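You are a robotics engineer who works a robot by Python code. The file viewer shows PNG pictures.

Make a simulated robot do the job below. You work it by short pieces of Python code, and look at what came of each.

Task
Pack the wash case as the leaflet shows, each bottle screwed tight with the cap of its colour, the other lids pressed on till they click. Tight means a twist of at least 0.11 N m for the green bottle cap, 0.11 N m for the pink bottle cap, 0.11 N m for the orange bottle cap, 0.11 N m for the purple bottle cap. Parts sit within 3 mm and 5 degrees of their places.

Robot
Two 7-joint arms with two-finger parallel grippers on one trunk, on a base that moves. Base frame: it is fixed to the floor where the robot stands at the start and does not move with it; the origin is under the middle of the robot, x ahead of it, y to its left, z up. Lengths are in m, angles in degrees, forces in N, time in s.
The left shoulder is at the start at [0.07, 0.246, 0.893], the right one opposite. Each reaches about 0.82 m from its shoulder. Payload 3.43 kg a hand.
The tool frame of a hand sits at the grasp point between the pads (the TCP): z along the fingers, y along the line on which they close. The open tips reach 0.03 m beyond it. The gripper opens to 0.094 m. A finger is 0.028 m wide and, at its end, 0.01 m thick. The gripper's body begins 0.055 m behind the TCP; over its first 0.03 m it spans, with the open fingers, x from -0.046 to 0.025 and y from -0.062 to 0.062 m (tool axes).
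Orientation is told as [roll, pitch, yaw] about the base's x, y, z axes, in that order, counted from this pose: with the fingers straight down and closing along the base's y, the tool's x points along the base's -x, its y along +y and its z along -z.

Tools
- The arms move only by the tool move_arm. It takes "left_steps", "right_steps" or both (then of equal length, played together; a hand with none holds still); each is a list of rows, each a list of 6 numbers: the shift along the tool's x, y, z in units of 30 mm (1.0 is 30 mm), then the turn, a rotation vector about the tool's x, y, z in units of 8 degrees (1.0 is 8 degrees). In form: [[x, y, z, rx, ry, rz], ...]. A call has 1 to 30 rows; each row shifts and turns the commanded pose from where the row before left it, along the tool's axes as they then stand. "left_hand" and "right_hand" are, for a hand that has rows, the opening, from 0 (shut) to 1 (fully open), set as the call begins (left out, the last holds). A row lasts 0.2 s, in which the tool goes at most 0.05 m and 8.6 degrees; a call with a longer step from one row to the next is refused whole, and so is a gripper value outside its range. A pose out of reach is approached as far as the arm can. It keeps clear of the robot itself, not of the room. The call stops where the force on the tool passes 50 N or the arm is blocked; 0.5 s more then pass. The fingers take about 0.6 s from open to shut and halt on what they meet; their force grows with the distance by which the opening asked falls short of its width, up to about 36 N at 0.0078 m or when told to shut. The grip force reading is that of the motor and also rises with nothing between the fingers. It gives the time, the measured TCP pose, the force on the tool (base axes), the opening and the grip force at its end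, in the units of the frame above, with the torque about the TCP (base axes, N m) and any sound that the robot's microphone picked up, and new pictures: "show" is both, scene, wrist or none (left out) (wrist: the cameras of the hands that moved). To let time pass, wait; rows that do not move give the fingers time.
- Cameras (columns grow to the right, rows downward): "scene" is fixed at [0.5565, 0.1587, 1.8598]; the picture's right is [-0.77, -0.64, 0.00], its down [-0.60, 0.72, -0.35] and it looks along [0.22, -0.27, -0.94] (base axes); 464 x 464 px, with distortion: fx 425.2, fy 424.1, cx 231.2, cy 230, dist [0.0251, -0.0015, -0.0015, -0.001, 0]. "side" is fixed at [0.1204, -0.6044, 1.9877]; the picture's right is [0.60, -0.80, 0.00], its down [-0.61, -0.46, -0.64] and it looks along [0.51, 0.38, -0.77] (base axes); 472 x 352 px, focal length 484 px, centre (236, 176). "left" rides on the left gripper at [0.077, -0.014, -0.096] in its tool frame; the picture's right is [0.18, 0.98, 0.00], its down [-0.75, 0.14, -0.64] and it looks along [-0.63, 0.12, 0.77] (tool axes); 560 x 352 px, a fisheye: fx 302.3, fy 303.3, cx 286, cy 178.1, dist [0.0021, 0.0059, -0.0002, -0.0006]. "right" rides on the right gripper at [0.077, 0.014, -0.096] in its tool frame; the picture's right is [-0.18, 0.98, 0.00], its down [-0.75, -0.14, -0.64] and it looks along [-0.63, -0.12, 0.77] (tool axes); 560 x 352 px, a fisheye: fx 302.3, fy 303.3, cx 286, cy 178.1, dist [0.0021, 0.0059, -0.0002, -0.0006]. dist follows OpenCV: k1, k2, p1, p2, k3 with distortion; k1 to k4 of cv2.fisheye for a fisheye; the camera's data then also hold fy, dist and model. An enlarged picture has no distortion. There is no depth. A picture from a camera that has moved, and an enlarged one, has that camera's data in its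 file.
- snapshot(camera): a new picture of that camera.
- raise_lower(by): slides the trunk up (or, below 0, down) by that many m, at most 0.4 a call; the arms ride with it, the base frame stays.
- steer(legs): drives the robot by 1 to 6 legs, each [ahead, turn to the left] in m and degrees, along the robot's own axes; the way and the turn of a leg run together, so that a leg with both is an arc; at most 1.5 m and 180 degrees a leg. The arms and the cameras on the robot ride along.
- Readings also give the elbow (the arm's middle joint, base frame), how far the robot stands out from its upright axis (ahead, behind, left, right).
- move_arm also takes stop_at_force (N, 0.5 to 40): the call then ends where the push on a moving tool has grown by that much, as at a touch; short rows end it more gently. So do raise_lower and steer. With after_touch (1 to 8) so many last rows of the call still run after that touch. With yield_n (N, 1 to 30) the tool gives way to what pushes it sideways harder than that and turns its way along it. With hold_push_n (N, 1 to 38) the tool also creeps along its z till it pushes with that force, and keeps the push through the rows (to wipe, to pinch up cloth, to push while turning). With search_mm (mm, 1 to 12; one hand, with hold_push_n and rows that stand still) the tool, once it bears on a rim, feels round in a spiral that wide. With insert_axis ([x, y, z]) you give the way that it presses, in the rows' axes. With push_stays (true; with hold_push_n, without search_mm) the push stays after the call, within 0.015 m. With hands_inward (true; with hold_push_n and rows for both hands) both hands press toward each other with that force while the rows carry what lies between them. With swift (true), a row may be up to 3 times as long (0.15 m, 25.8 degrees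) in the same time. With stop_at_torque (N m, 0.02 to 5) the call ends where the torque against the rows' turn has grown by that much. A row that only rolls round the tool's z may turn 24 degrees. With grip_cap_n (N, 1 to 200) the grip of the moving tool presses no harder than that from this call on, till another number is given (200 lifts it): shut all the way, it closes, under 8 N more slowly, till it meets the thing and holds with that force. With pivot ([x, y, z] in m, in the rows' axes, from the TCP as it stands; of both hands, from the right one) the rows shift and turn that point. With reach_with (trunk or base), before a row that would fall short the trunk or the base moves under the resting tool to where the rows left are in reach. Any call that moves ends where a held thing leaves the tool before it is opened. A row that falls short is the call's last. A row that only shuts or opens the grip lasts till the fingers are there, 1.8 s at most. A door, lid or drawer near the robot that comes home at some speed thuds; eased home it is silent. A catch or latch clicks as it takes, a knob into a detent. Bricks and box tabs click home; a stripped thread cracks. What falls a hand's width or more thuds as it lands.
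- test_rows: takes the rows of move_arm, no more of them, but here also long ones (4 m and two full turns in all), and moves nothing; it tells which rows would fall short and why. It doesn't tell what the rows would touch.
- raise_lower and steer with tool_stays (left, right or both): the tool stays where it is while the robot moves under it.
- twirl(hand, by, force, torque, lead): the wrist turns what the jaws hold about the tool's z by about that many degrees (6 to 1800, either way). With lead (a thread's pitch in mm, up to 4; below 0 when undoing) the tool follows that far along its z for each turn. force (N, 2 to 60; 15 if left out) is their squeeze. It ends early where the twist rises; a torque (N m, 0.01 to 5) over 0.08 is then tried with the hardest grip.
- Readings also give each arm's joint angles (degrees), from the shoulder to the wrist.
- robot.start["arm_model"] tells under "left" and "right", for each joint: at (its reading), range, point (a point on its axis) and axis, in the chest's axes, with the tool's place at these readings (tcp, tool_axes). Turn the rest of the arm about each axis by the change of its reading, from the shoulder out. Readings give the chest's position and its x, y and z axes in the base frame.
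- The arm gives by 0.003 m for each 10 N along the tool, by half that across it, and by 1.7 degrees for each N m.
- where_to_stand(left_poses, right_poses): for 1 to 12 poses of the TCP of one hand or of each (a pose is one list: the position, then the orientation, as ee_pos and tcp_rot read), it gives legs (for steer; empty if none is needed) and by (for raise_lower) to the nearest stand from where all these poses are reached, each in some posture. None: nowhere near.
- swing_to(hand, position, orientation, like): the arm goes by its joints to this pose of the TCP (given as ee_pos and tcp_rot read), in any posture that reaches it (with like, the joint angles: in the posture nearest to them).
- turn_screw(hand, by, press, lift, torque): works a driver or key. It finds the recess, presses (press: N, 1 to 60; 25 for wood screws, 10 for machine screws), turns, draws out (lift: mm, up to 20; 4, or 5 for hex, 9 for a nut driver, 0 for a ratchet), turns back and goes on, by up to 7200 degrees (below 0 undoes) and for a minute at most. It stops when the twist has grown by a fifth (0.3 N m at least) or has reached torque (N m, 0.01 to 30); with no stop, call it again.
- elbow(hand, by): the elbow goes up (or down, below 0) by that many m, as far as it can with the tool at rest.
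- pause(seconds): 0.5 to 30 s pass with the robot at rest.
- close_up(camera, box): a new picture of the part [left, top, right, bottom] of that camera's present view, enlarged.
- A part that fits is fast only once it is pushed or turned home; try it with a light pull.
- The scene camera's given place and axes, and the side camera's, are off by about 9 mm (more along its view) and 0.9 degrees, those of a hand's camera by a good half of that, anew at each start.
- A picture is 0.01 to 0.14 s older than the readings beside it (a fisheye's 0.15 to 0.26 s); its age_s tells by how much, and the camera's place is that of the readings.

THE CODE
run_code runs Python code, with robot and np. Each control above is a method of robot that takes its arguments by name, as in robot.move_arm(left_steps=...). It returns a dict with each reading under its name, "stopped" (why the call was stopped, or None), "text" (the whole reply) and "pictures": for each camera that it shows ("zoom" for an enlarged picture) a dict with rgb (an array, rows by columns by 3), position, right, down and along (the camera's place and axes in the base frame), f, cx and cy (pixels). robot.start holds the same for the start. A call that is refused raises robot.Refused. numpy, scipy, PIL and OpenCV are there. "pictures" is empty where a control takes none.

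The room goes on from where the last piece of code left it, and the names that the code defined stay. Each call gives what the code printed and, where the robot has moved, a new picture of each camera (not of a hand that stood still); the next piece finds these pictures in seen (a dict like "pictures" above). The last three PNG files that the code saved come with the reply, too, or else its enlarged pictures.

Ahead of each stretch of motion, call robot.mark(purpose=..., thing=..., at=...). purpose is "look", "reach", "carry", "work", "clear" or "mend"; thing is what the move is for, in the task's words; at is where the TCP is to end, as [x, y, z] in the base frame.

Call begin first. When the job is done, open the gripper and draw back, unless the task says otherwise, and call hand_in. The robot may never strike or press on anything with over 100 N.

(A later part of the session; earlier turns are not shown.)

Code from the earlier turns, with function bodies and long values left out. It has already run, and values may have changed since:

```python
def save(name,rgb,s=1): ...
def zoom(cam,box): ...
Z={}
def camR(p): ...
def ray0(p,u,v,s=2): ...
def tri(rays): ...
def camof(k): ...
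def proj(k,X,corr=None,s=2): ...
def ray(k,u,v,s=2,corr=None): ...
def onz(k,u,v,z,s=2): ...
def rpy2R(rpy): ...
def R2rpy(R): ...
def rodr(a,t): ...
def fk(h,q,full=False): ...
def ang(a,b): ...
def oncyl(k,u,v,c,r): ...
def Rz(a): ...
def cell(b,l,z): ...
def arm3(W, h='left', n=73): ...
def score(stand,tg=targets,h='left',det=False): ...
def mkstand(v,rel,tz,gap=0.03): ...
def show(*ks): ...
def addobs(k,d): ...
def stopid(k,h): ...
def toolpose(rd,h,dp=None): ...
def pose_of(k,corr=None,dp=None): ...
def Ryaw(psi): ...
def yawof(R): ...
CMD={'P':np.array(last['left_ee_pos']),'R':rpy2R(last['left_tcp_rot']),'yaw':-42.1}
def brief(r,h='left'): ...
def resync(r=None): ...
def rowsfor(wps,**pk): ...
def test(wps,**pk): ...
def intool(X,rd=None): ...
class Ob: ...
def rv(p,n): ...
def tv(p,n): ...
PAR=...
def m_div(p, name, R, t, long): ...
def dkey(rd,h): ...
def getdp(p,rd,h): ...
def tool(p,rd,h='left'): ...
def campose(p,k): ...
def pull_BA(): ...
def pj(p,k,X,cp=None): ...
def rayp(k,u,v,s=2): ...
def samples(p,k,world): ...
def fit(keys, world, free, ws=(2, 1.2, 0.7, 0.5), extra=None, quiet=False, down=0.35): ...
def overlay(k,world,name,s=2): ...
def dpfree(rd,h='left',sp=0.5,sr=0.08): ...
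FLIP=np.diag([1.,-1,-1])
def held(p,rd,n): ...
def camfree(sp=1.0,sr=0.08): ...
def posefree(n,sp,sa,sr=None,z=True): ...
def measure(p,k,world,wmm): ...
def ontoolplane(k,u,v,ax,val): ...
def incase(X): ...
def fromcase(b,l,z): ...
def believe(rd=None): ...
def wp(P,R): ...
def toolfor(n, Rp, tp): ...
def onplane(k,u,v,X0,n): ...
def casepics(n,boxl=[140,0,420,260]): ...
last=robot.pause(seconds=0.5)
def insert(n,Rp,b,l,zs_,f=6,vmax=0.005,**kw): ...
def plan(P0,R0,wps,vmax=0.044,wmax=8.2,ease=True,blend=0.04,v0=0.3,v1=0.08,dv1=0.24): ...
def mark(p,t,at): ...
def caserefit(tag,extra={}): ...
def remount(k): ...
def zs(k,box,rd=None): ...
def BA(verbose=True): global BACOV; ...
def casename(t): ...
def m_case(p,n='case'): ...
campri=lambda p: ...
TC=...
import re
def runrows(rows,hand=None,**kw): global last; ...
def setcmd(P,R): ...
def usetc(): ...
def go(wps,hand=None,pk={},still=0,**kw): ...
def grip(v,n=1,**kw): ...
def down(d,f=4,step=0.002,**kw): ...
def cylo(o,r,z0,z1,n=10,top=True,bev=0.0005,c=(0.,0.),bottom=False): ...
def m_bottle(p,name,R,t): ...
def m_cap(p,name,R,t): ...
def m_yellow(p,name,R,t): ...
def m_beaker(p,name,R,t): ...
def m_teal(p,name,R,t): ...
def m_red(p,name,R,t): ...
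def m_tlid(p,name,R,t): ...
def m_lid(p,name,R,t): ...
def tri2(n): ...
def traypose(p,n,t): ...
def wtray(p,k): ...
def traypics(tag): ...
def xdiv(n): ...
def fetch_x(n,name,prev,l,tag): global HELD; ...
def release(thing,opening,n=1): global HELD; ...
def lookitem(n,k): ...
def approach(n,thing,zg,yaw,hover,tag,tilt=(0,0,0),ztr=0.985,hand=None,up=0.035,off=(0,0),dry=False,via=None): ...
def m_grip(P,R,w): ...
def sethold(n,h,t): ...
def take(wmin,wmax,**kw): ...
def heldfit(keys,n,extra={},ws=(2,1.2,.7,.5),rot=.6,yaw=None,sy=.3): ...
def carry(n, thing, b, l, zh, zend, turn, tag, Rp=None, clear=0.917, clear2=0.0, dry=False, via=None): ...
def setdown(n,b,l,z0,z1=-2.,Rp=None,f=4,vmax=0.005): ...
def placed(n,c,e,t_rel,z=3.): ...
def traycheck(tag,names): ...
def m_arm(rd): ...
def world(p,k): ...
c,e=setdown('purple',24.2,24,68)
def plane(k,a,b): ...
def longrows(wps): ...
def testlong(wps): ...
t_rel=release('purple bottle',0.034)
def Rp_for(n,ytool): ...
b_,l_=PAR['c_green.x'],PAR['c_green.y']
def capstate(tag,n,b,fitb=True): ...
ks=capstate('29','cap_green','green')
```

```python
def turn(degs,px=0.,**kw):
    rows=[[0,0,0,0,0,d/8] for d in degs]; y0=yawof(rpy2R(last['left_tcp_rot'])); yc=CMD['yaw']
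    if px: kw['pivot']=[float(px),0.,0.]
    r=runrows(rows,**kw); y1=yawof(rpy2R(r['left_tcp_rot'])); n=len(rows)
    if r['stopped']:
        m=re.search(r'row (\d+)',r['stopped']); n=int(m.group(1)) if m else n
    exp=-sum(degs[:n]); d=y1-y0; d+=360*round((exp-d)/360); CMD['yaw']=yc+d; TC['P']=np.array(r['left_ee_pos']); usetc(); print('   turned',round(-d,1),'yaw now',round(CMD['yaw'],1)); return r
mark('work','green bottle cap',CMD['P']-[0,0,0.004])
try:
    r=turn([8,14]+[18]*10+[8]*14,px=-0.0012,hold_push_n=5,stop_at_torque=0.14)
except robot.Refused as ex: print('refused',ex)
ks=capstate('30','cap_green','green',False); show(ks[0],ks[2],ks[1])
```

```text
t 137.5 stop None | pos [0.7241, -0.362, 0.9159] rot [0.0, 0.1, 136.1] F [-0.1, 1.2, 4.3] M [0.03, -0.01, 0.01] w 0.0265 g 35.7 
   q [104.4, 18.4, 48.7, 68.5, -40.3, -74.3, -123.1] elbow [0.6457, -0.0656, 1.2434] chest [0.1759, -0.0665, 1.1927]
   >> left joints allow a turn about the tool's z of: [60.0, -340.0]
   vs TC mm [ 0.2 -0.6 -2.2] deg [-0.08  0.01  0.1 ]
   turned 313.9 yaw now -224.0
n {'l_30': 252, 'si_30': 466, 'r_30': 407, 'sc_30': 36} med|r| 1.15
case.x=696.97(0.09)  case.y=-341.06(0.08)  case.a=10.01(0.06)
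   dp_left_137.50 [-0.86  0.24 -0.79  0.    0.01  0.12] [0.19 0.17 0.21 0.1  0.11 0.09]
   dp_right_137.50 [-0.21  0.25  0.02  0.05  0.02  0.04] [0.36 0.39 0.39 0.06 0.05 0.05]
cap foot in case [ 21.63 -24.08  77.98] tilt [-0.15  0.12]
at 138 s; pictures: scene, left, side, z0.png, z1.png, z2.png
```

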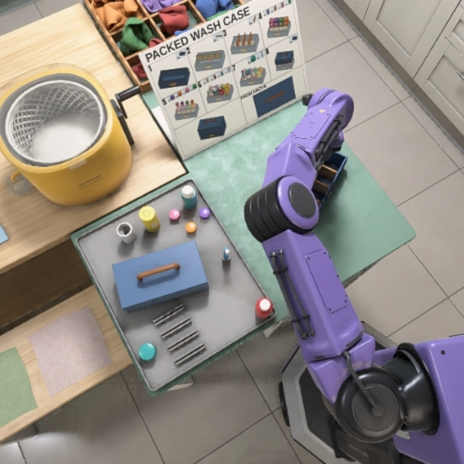

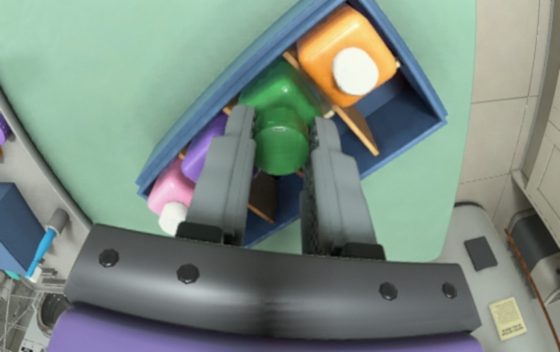

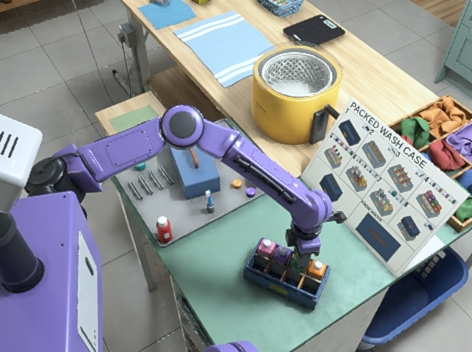

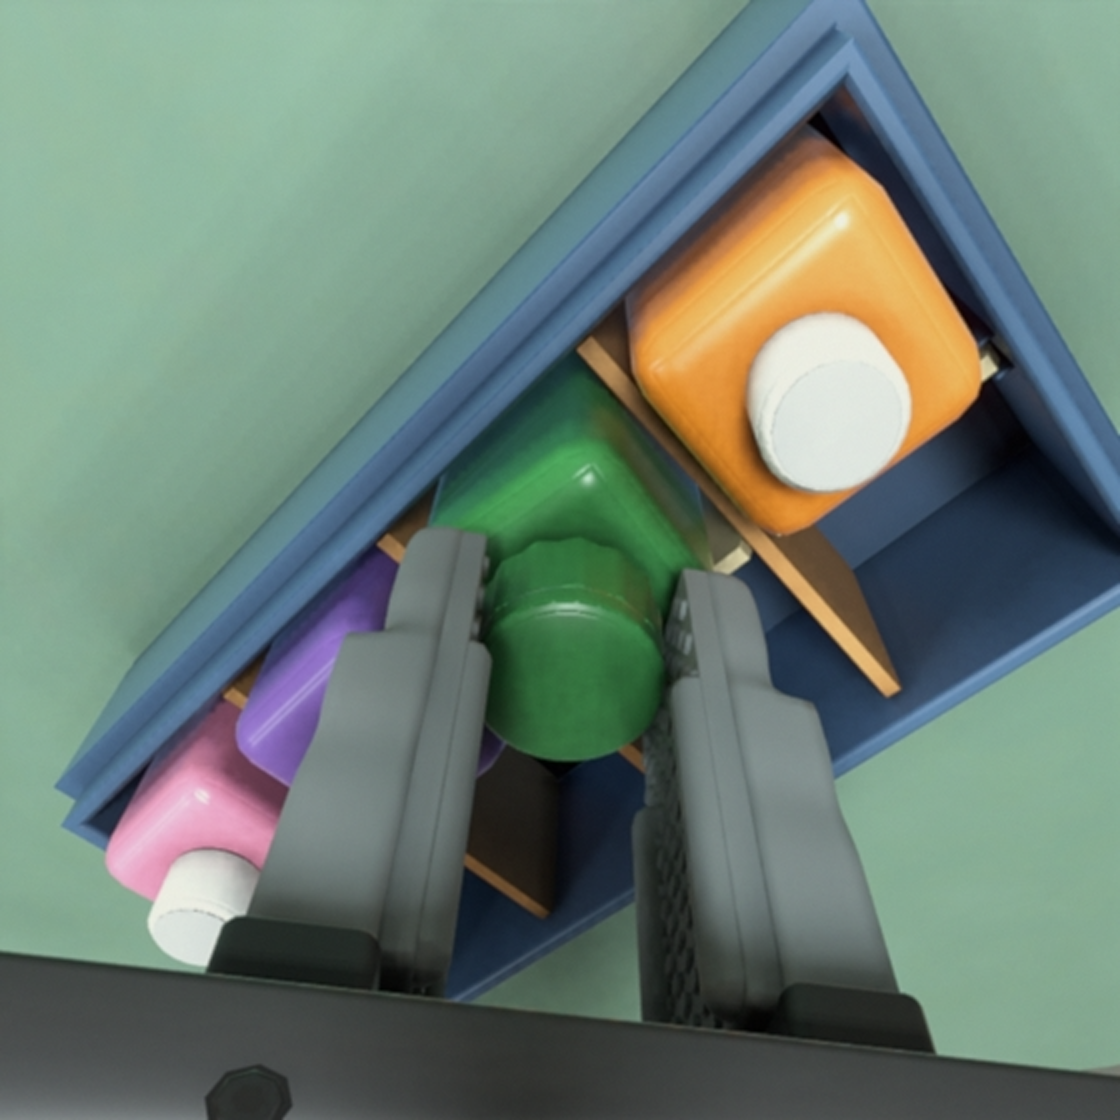

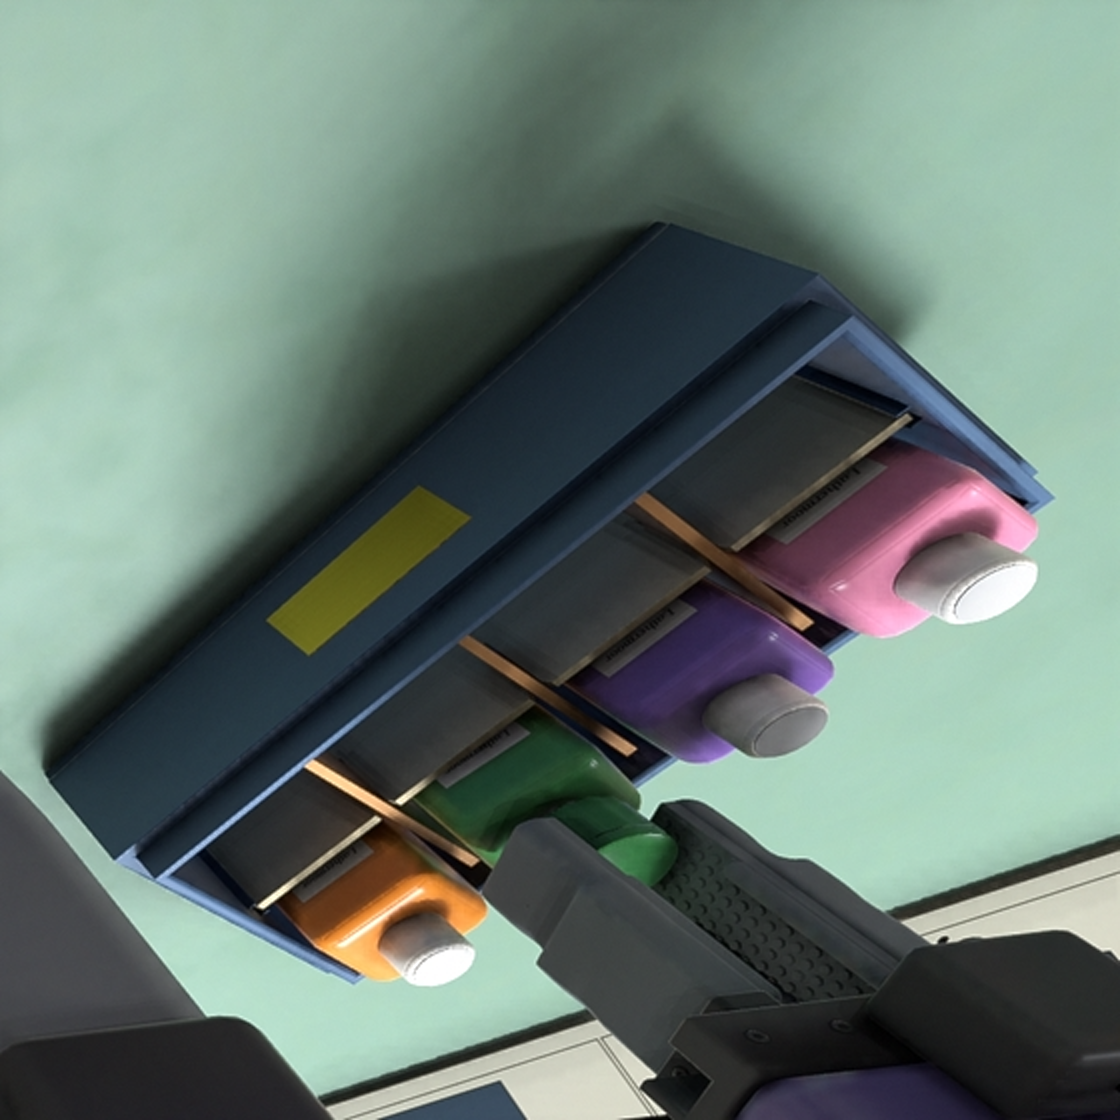

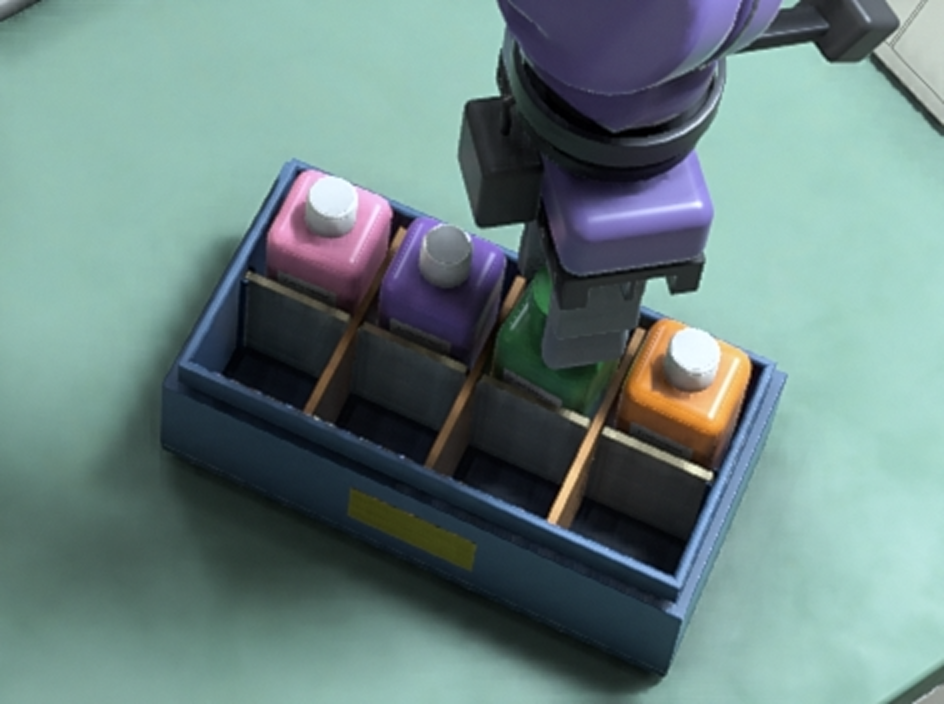

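```python
import inspect
ks=casepics('31'); show(*ks[:3])
```

```text
at 138 s; pictures: z0.png, z1.png, z2.png
```

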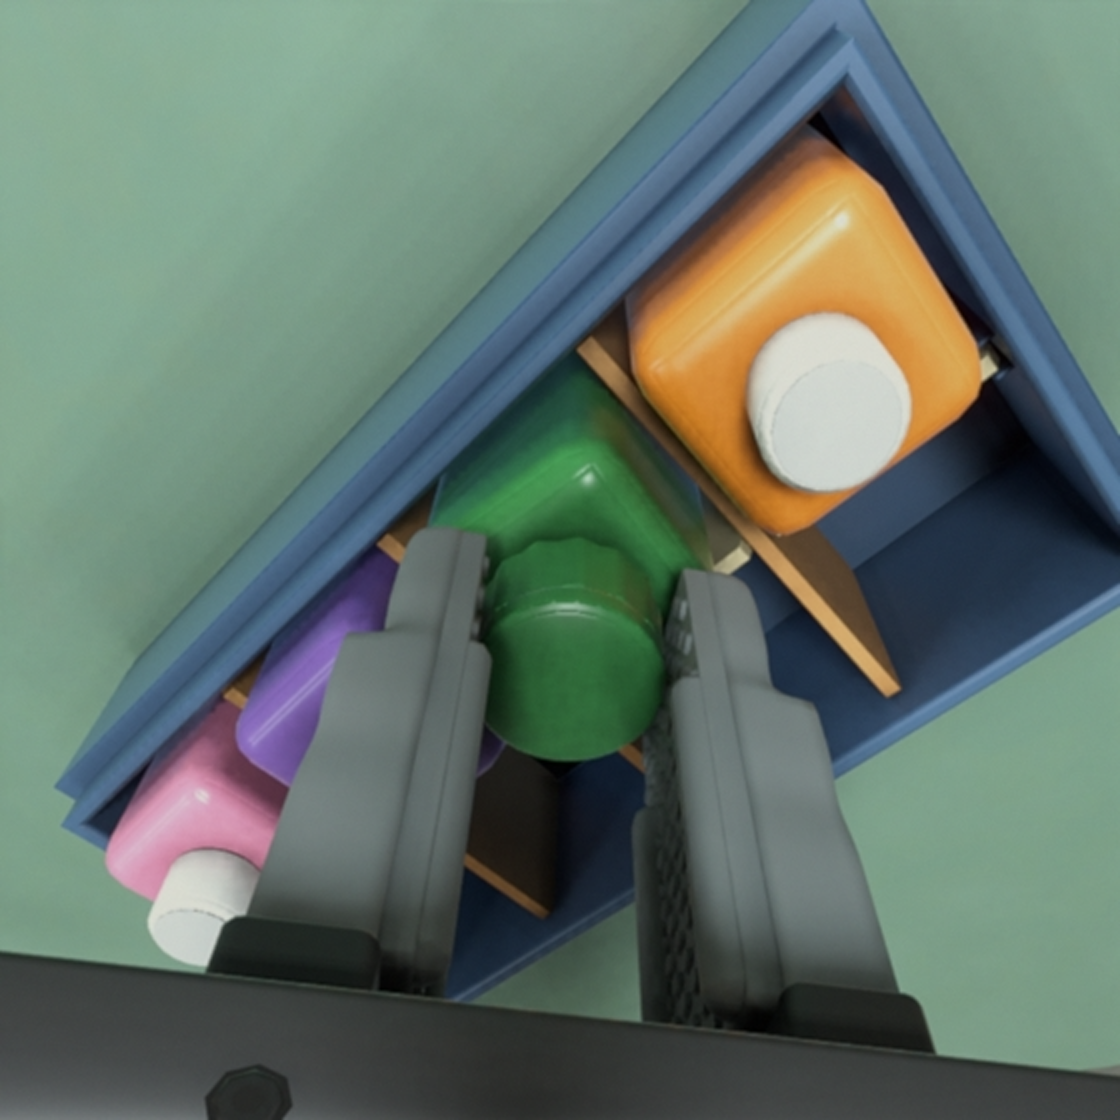

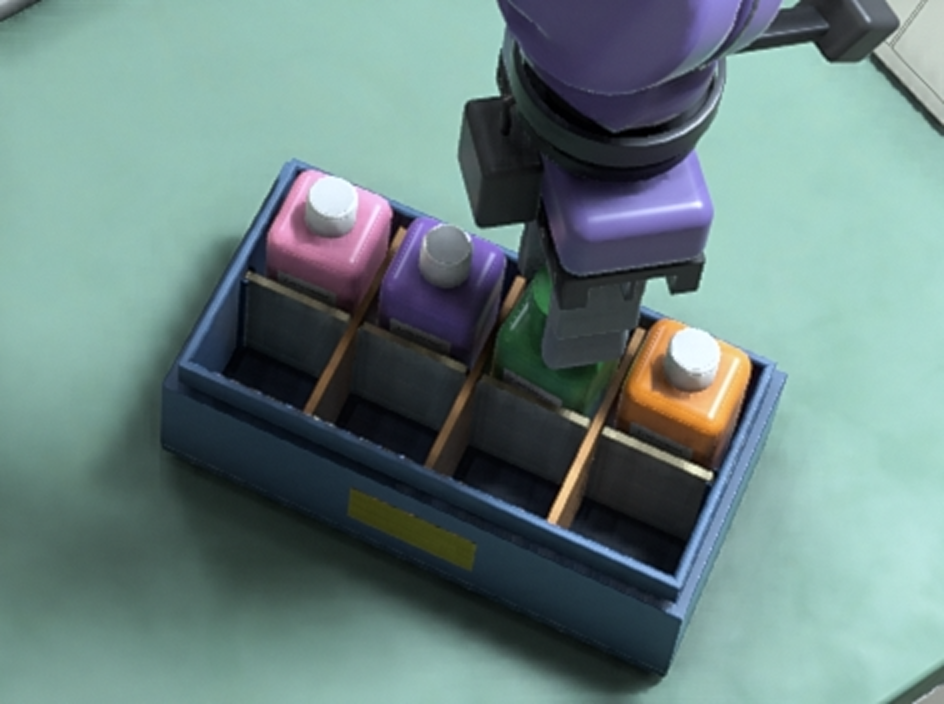

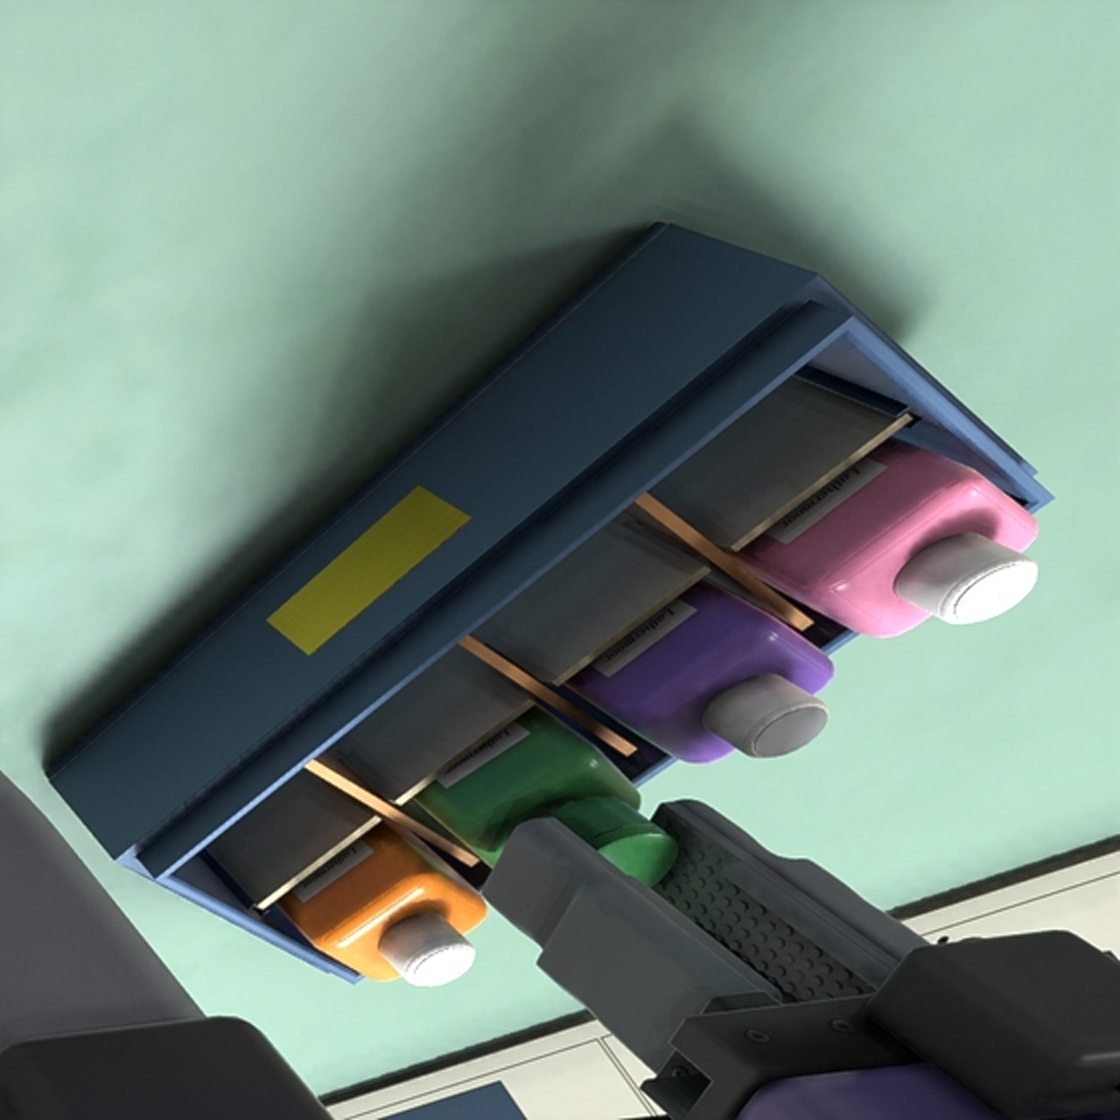

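```python
usetc(); mark('work','green bottle cap',CMD['P'])
r=turn([6]*9,px=-0.0012,hold_push_n=6,stop_at_torque=0.14)
ks=casepics('32'); show(*ks[:3])
```

```text
t 139.9 stop None | pos [0.7222, -0.3612, 0.9162] rot [-0.2, 0.0, 82.1] F [0.2, 0.3, 6.5] M [0.05, 0.05, 0.03] w 0.0265 g 36.5 
   q [100.2, 21.2, 56.6, 68.5, -46.5, -79.0, -173.3] elbow [0.6513, -0.058, 1.2261] chest [0.1746, -0.0673, 1.1927]
   >> left joints allow a turn about the tool's z of: [0.0, -360.0]
   vs TC mm [-1.9  0.8  0.3] deg [-0.03 -0.12  0.08]
   turned 54.0 yaw now -278.0
at 140 s; pictures: scene, left, side, z0.png, z1.png, z2.png
```

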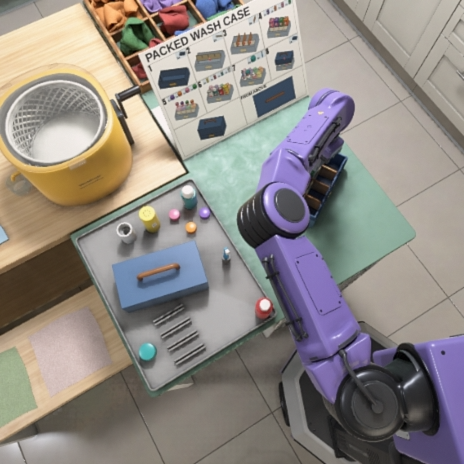

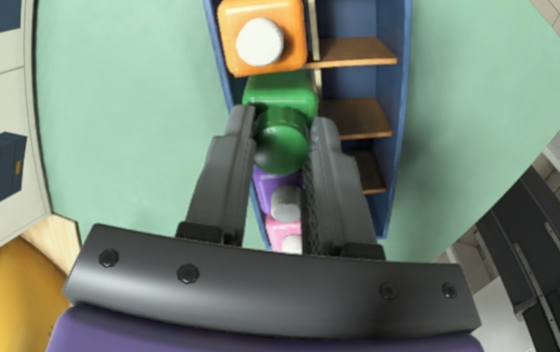

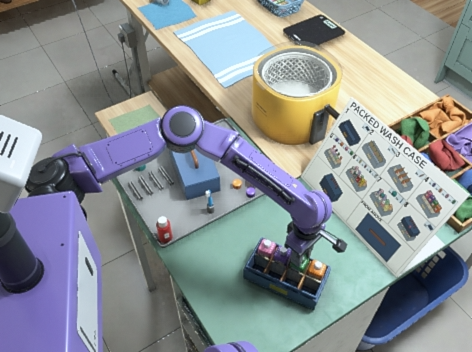

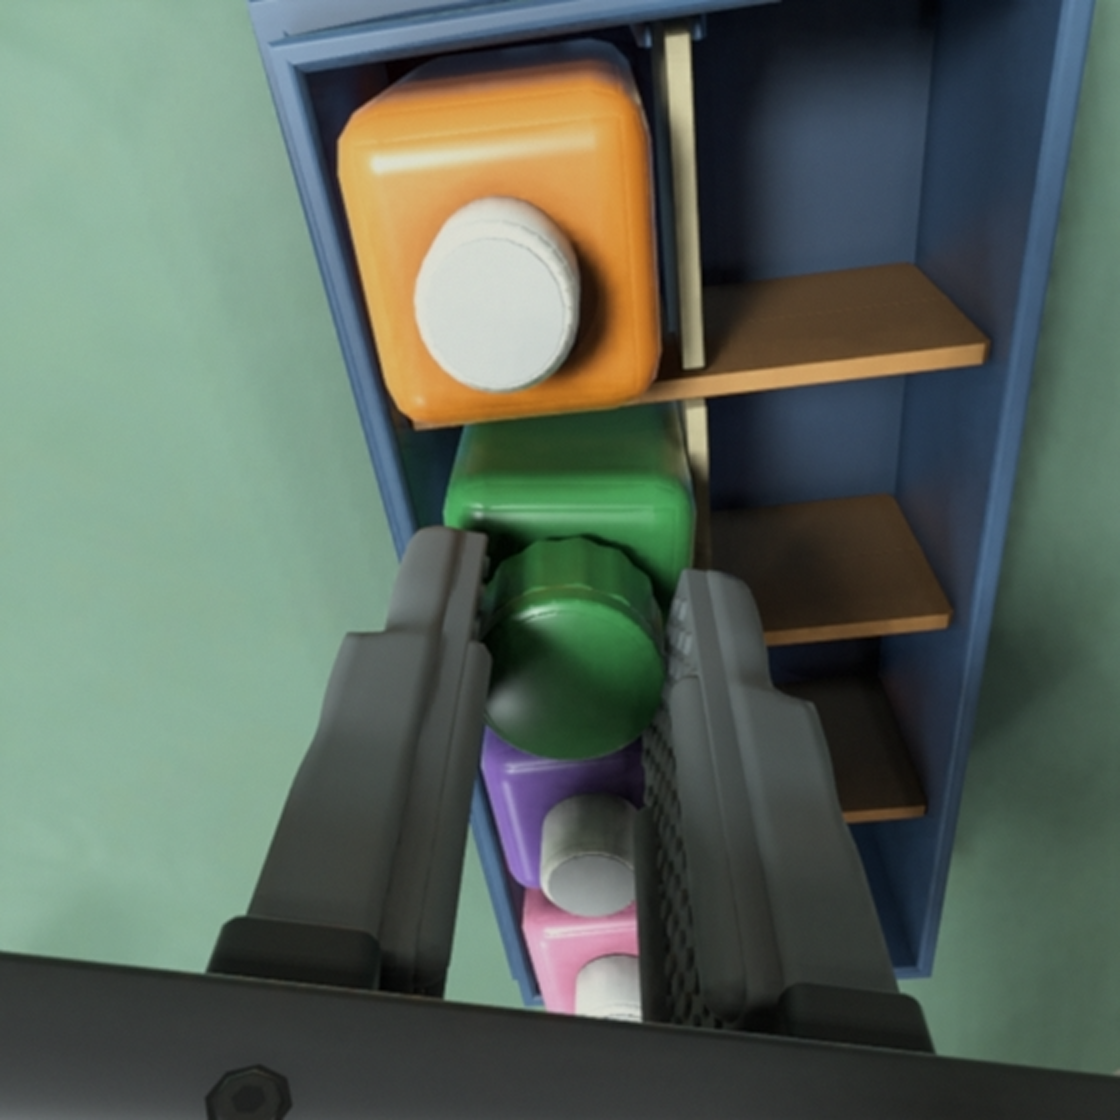

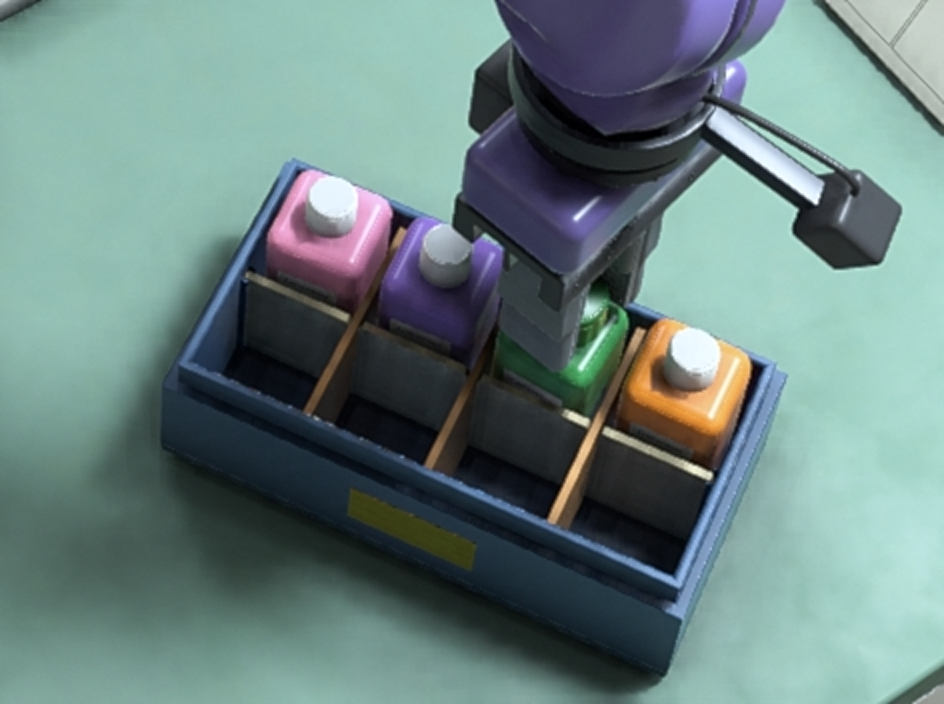

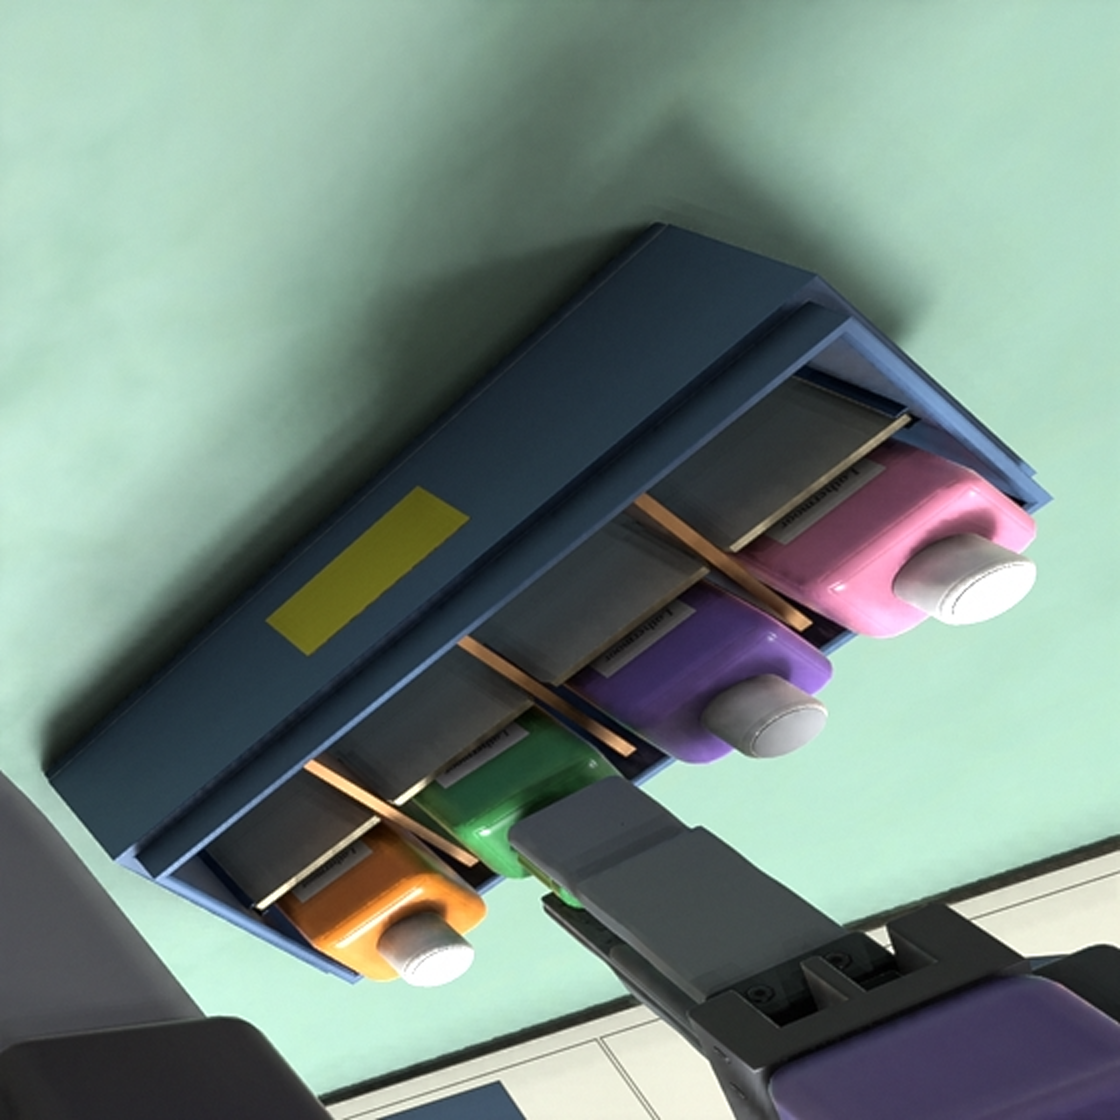

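```python
ks=capstate('32','cap_green','green'); print({k:round(v,2) for k,v in PAR.items() if k.startswith(('c_green','case.','h_cap_green'))})
overlay(ks[0],world,'z0.png')
```

```text
n {'l_32': 270, 'si_32': 446, 'r_32': 413, 'sc_32': 79} med|r| 0.92
case.x=696.96(0.07)  case.y=-341.06(0.08)  case.a=10.01(0.05)  c_green.x=21.56(0.33)  c_green.y=-22.22(0.26)  c_green.a=-180.07(1.16)
   dp_left_139.90 [-0.15 -0.84 -1.23 -0.01 -0.01  0.07] [0.16 0.15 0.18 0.1  0.1  0.08]
   dp_right_139.90 [-0.15  0.31  0.06  0.05 -0.    0.05] [0.36 0.39 0.39 0.06 0.05 0.05]
cap foot in case [ 21.52 -23.98  77.84] tilt [-0.22  0.14]
{'case.x': 696.96, 'case.y': -341.06, 'case.z': 802.08, 'case.a': 10.01, 'c_green.x': 21.56, 'c_green.y': -22.22, 'c_green.z': 3.0, 'c_green.a': -180.07, 'h_cap_green.x': -1.14, 'h_cap_green.y': -0.0, 'h_cap_green.z': -35.05, 'h_cap_green.rx': 0.02, 'h_cap_green.ry': -0.1, 'h_cap_green.a': -159.75}
at 140 s; pictures: z0.png
```

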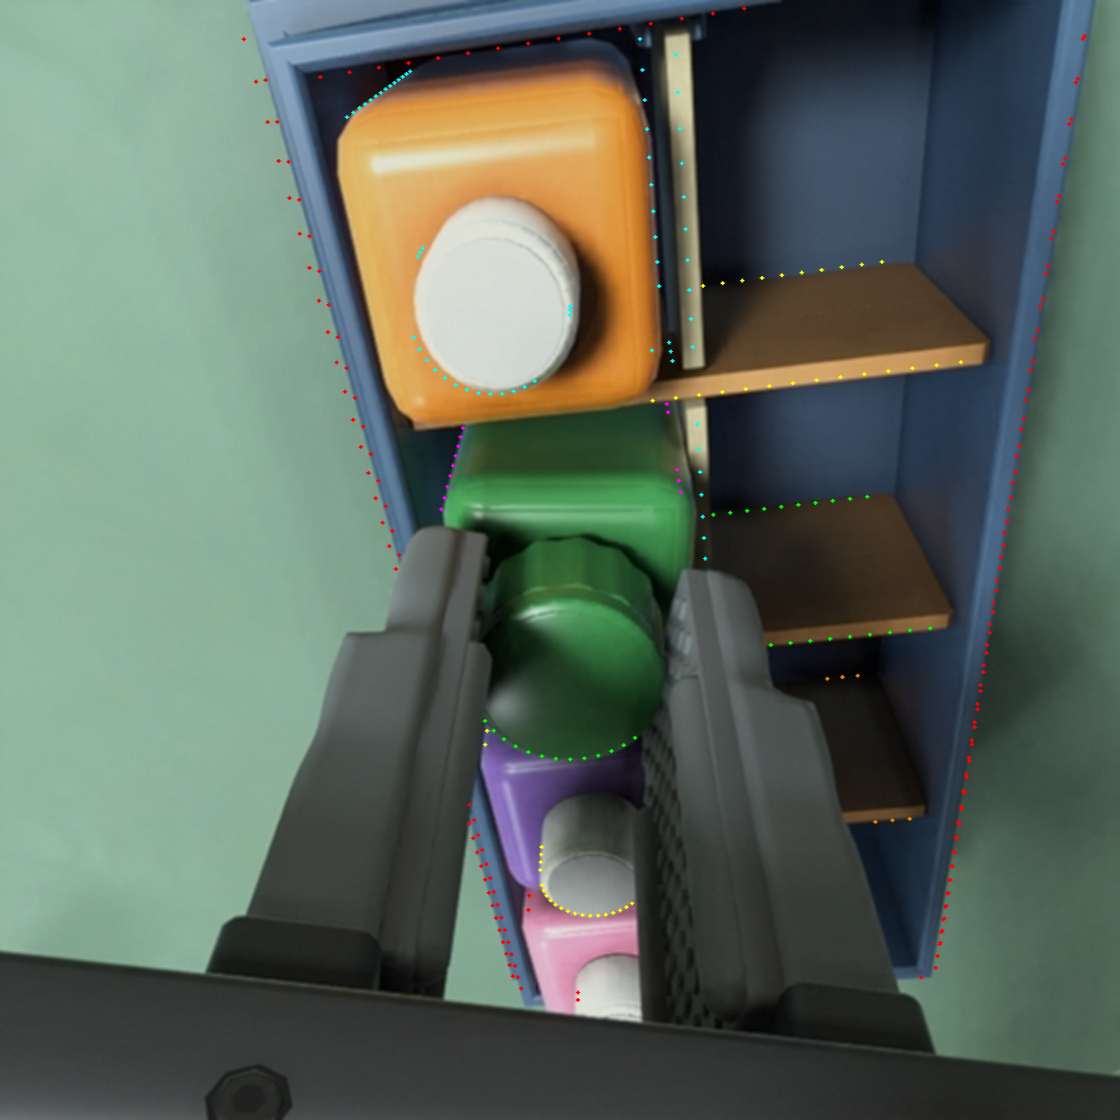

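```python
def regrip(back,px=-0.0012,op=0.035):
    usetc(); n=int(np.ceil(back/23.9)); 
    rows=[[0.]*6]+[[0,0,0,0,0,-back/n/8]]*n; yc=CMD['yaw']
    r=runrows(rows,hand=op/0.094,pivot=[px,0.,0.]); CMD['yaw']=yc+back; TC['P']=np.array(r['left_ee_pos']); usetc(); return r
mark('work','green bottle cap',CMD['P'])
r=regrip(262); ks=casepics('33'); show(*ks[:3])
```

```text
t 143.8 stop None | pos [0.7218, -0.3598, 0.9136] rot [-0.1, 0.0, -15.9] F [0.4, 0.6, 0.2] M [0.02, 0.02, -0.03] w 0.0345 g 0.0 
   q [118.2, -7.6, 6.7, 69.4, 12.2, -56.6, 53.1] elbow [0.5644, -0.1406, 1.3034] chest [0.1748, -0.0674, 1.1922]
   >> left joints allow a turn about the tool's z of: [260.0, -110.0]
   vs TC mm [-0.4  1.4 -2.6] deg [-0.09  0.12  0.07]
at 144 s; pictures: scene, left, side, z0.png, z1.png, z2.png
```

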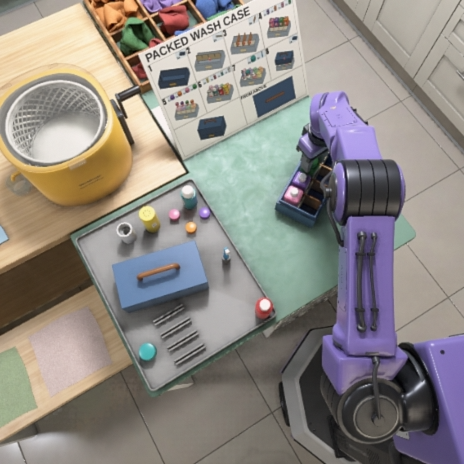

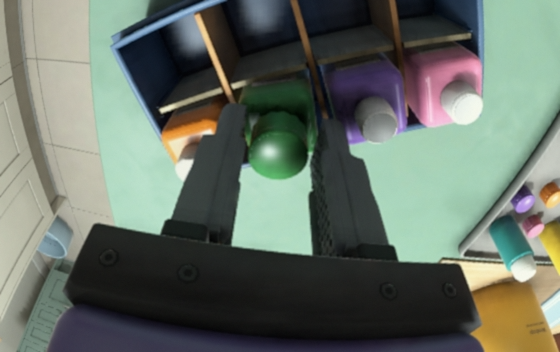

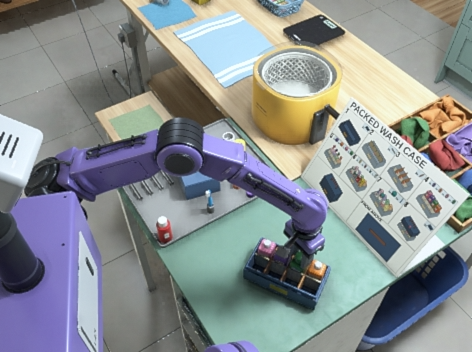

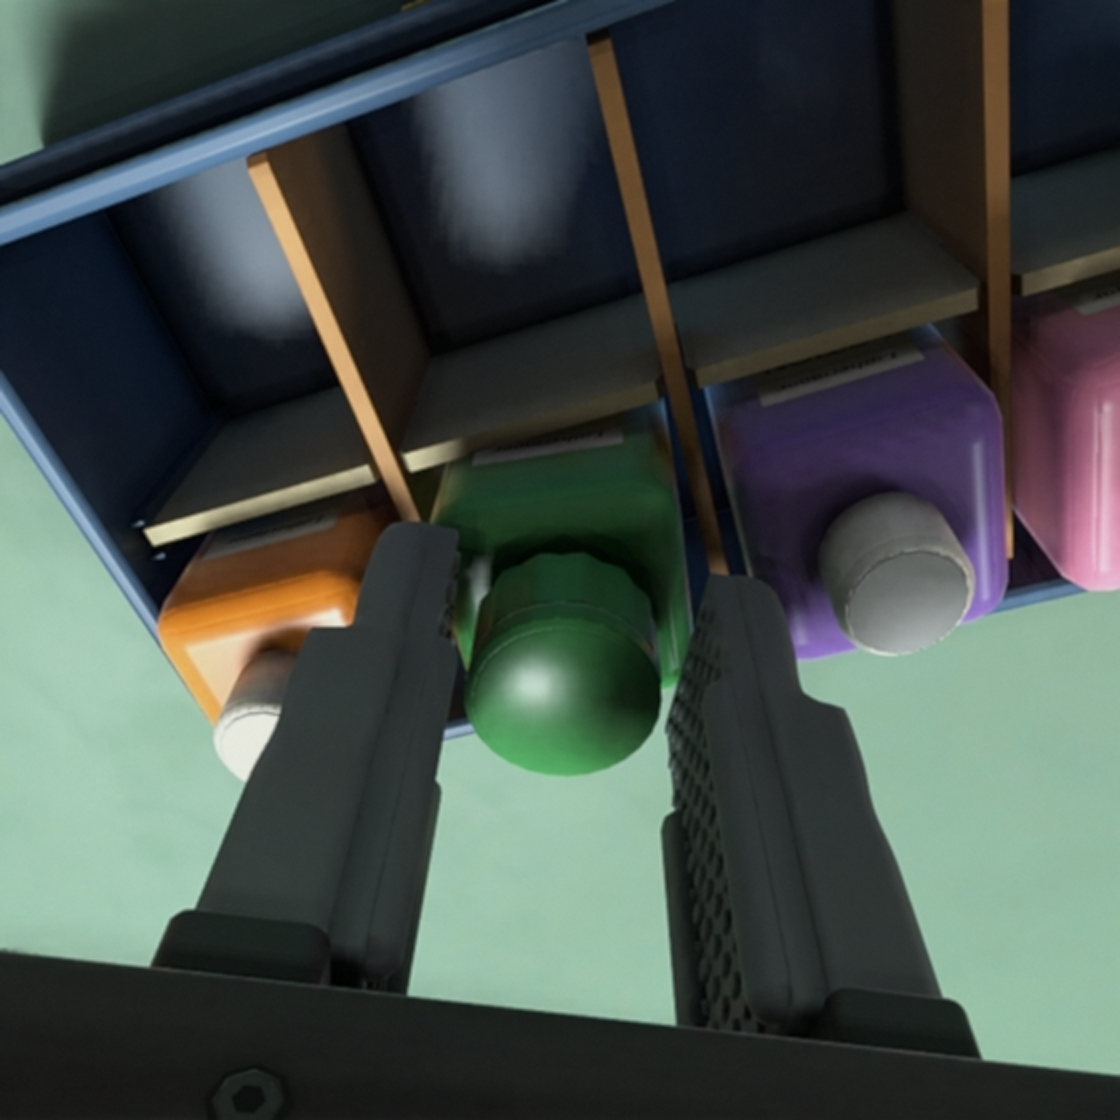

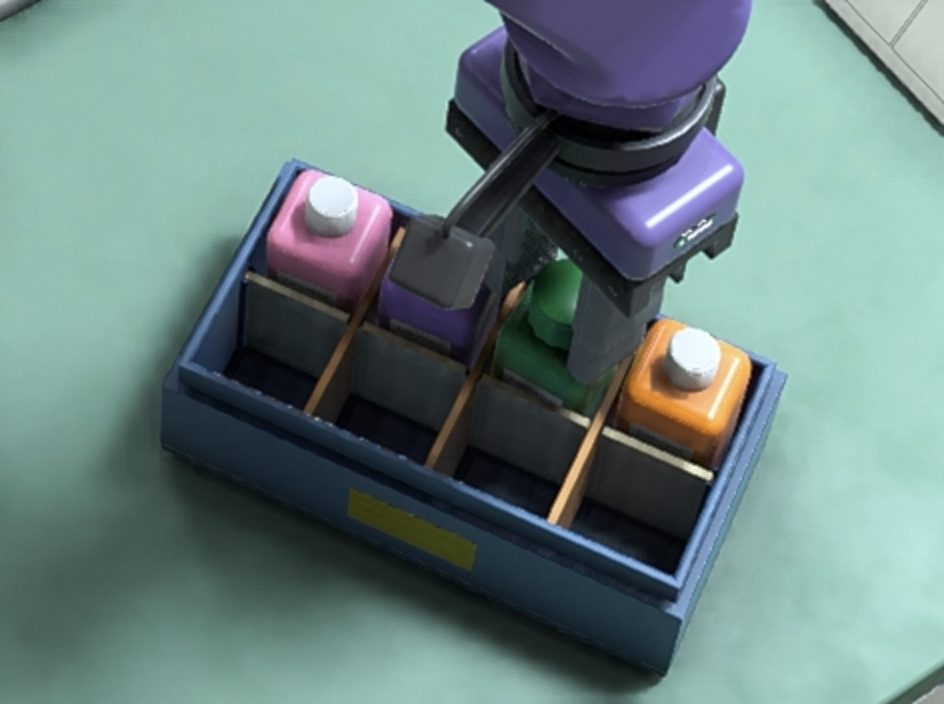

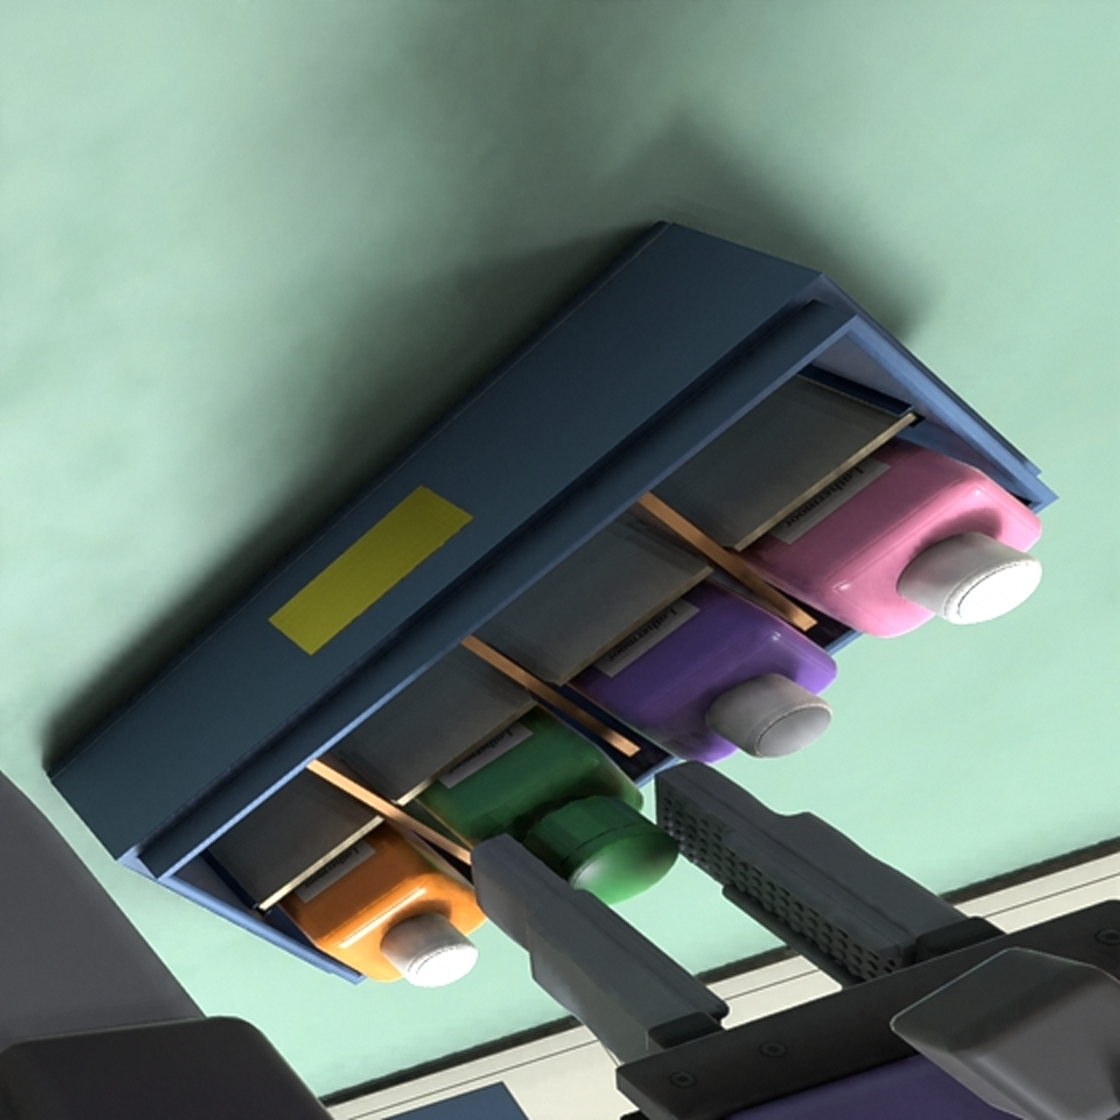

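```python
h='h_cap_green'; rd=last
fit(ks,world,{h+'.x':(None,2.),h+'.y':(0.,2.),h+'.z':(PAR[h+'.z']+2.6,1.5),**dpfree(rd,'left',.8,.12),**dpfree(rd,'right'),'c_green.x':(None,2),'c_green.y':(None,2),'c_green.a':(-186,4)},ws=(3,2,1.2,.7,.5))
R,t=held(PAR,rd,h); print(incase(t).round(2), 'tool', incase(tool(PAR,rd)[0]).round(2)); overlay(ks[0],world,'z0.png')
```

```text
n {'l_33': 294, 'si_33': 418, 'r_33': 421, 'sc_33': 230} med|r| 0.95
h_cap_green.x=-1.66(0.47)  h_cap_green.y=0.56(0.17)  h_cap_green.z=-31.78(0.49)  c_green.x=21.30(0.32)  c_green.y=-23.20(0.18)  c_green.a=-186.88(0.82)
   dp_left_143.80 [-0.57  0.1  -0.96  0.05  0.01 -0.05] [0.15 0.13 0.18 0.1  0.11 0.09]
   dp_right_143.80 [-0.2   0.32  0.09  0.07  0.01  0.03] [0.35 0.38 0.39 0.06 0.05 0.05]
[ 21.88 -23.83  78.78] tool [ 20.65 -22.58 110.56]
at 144 s; pictures: z0.png
```

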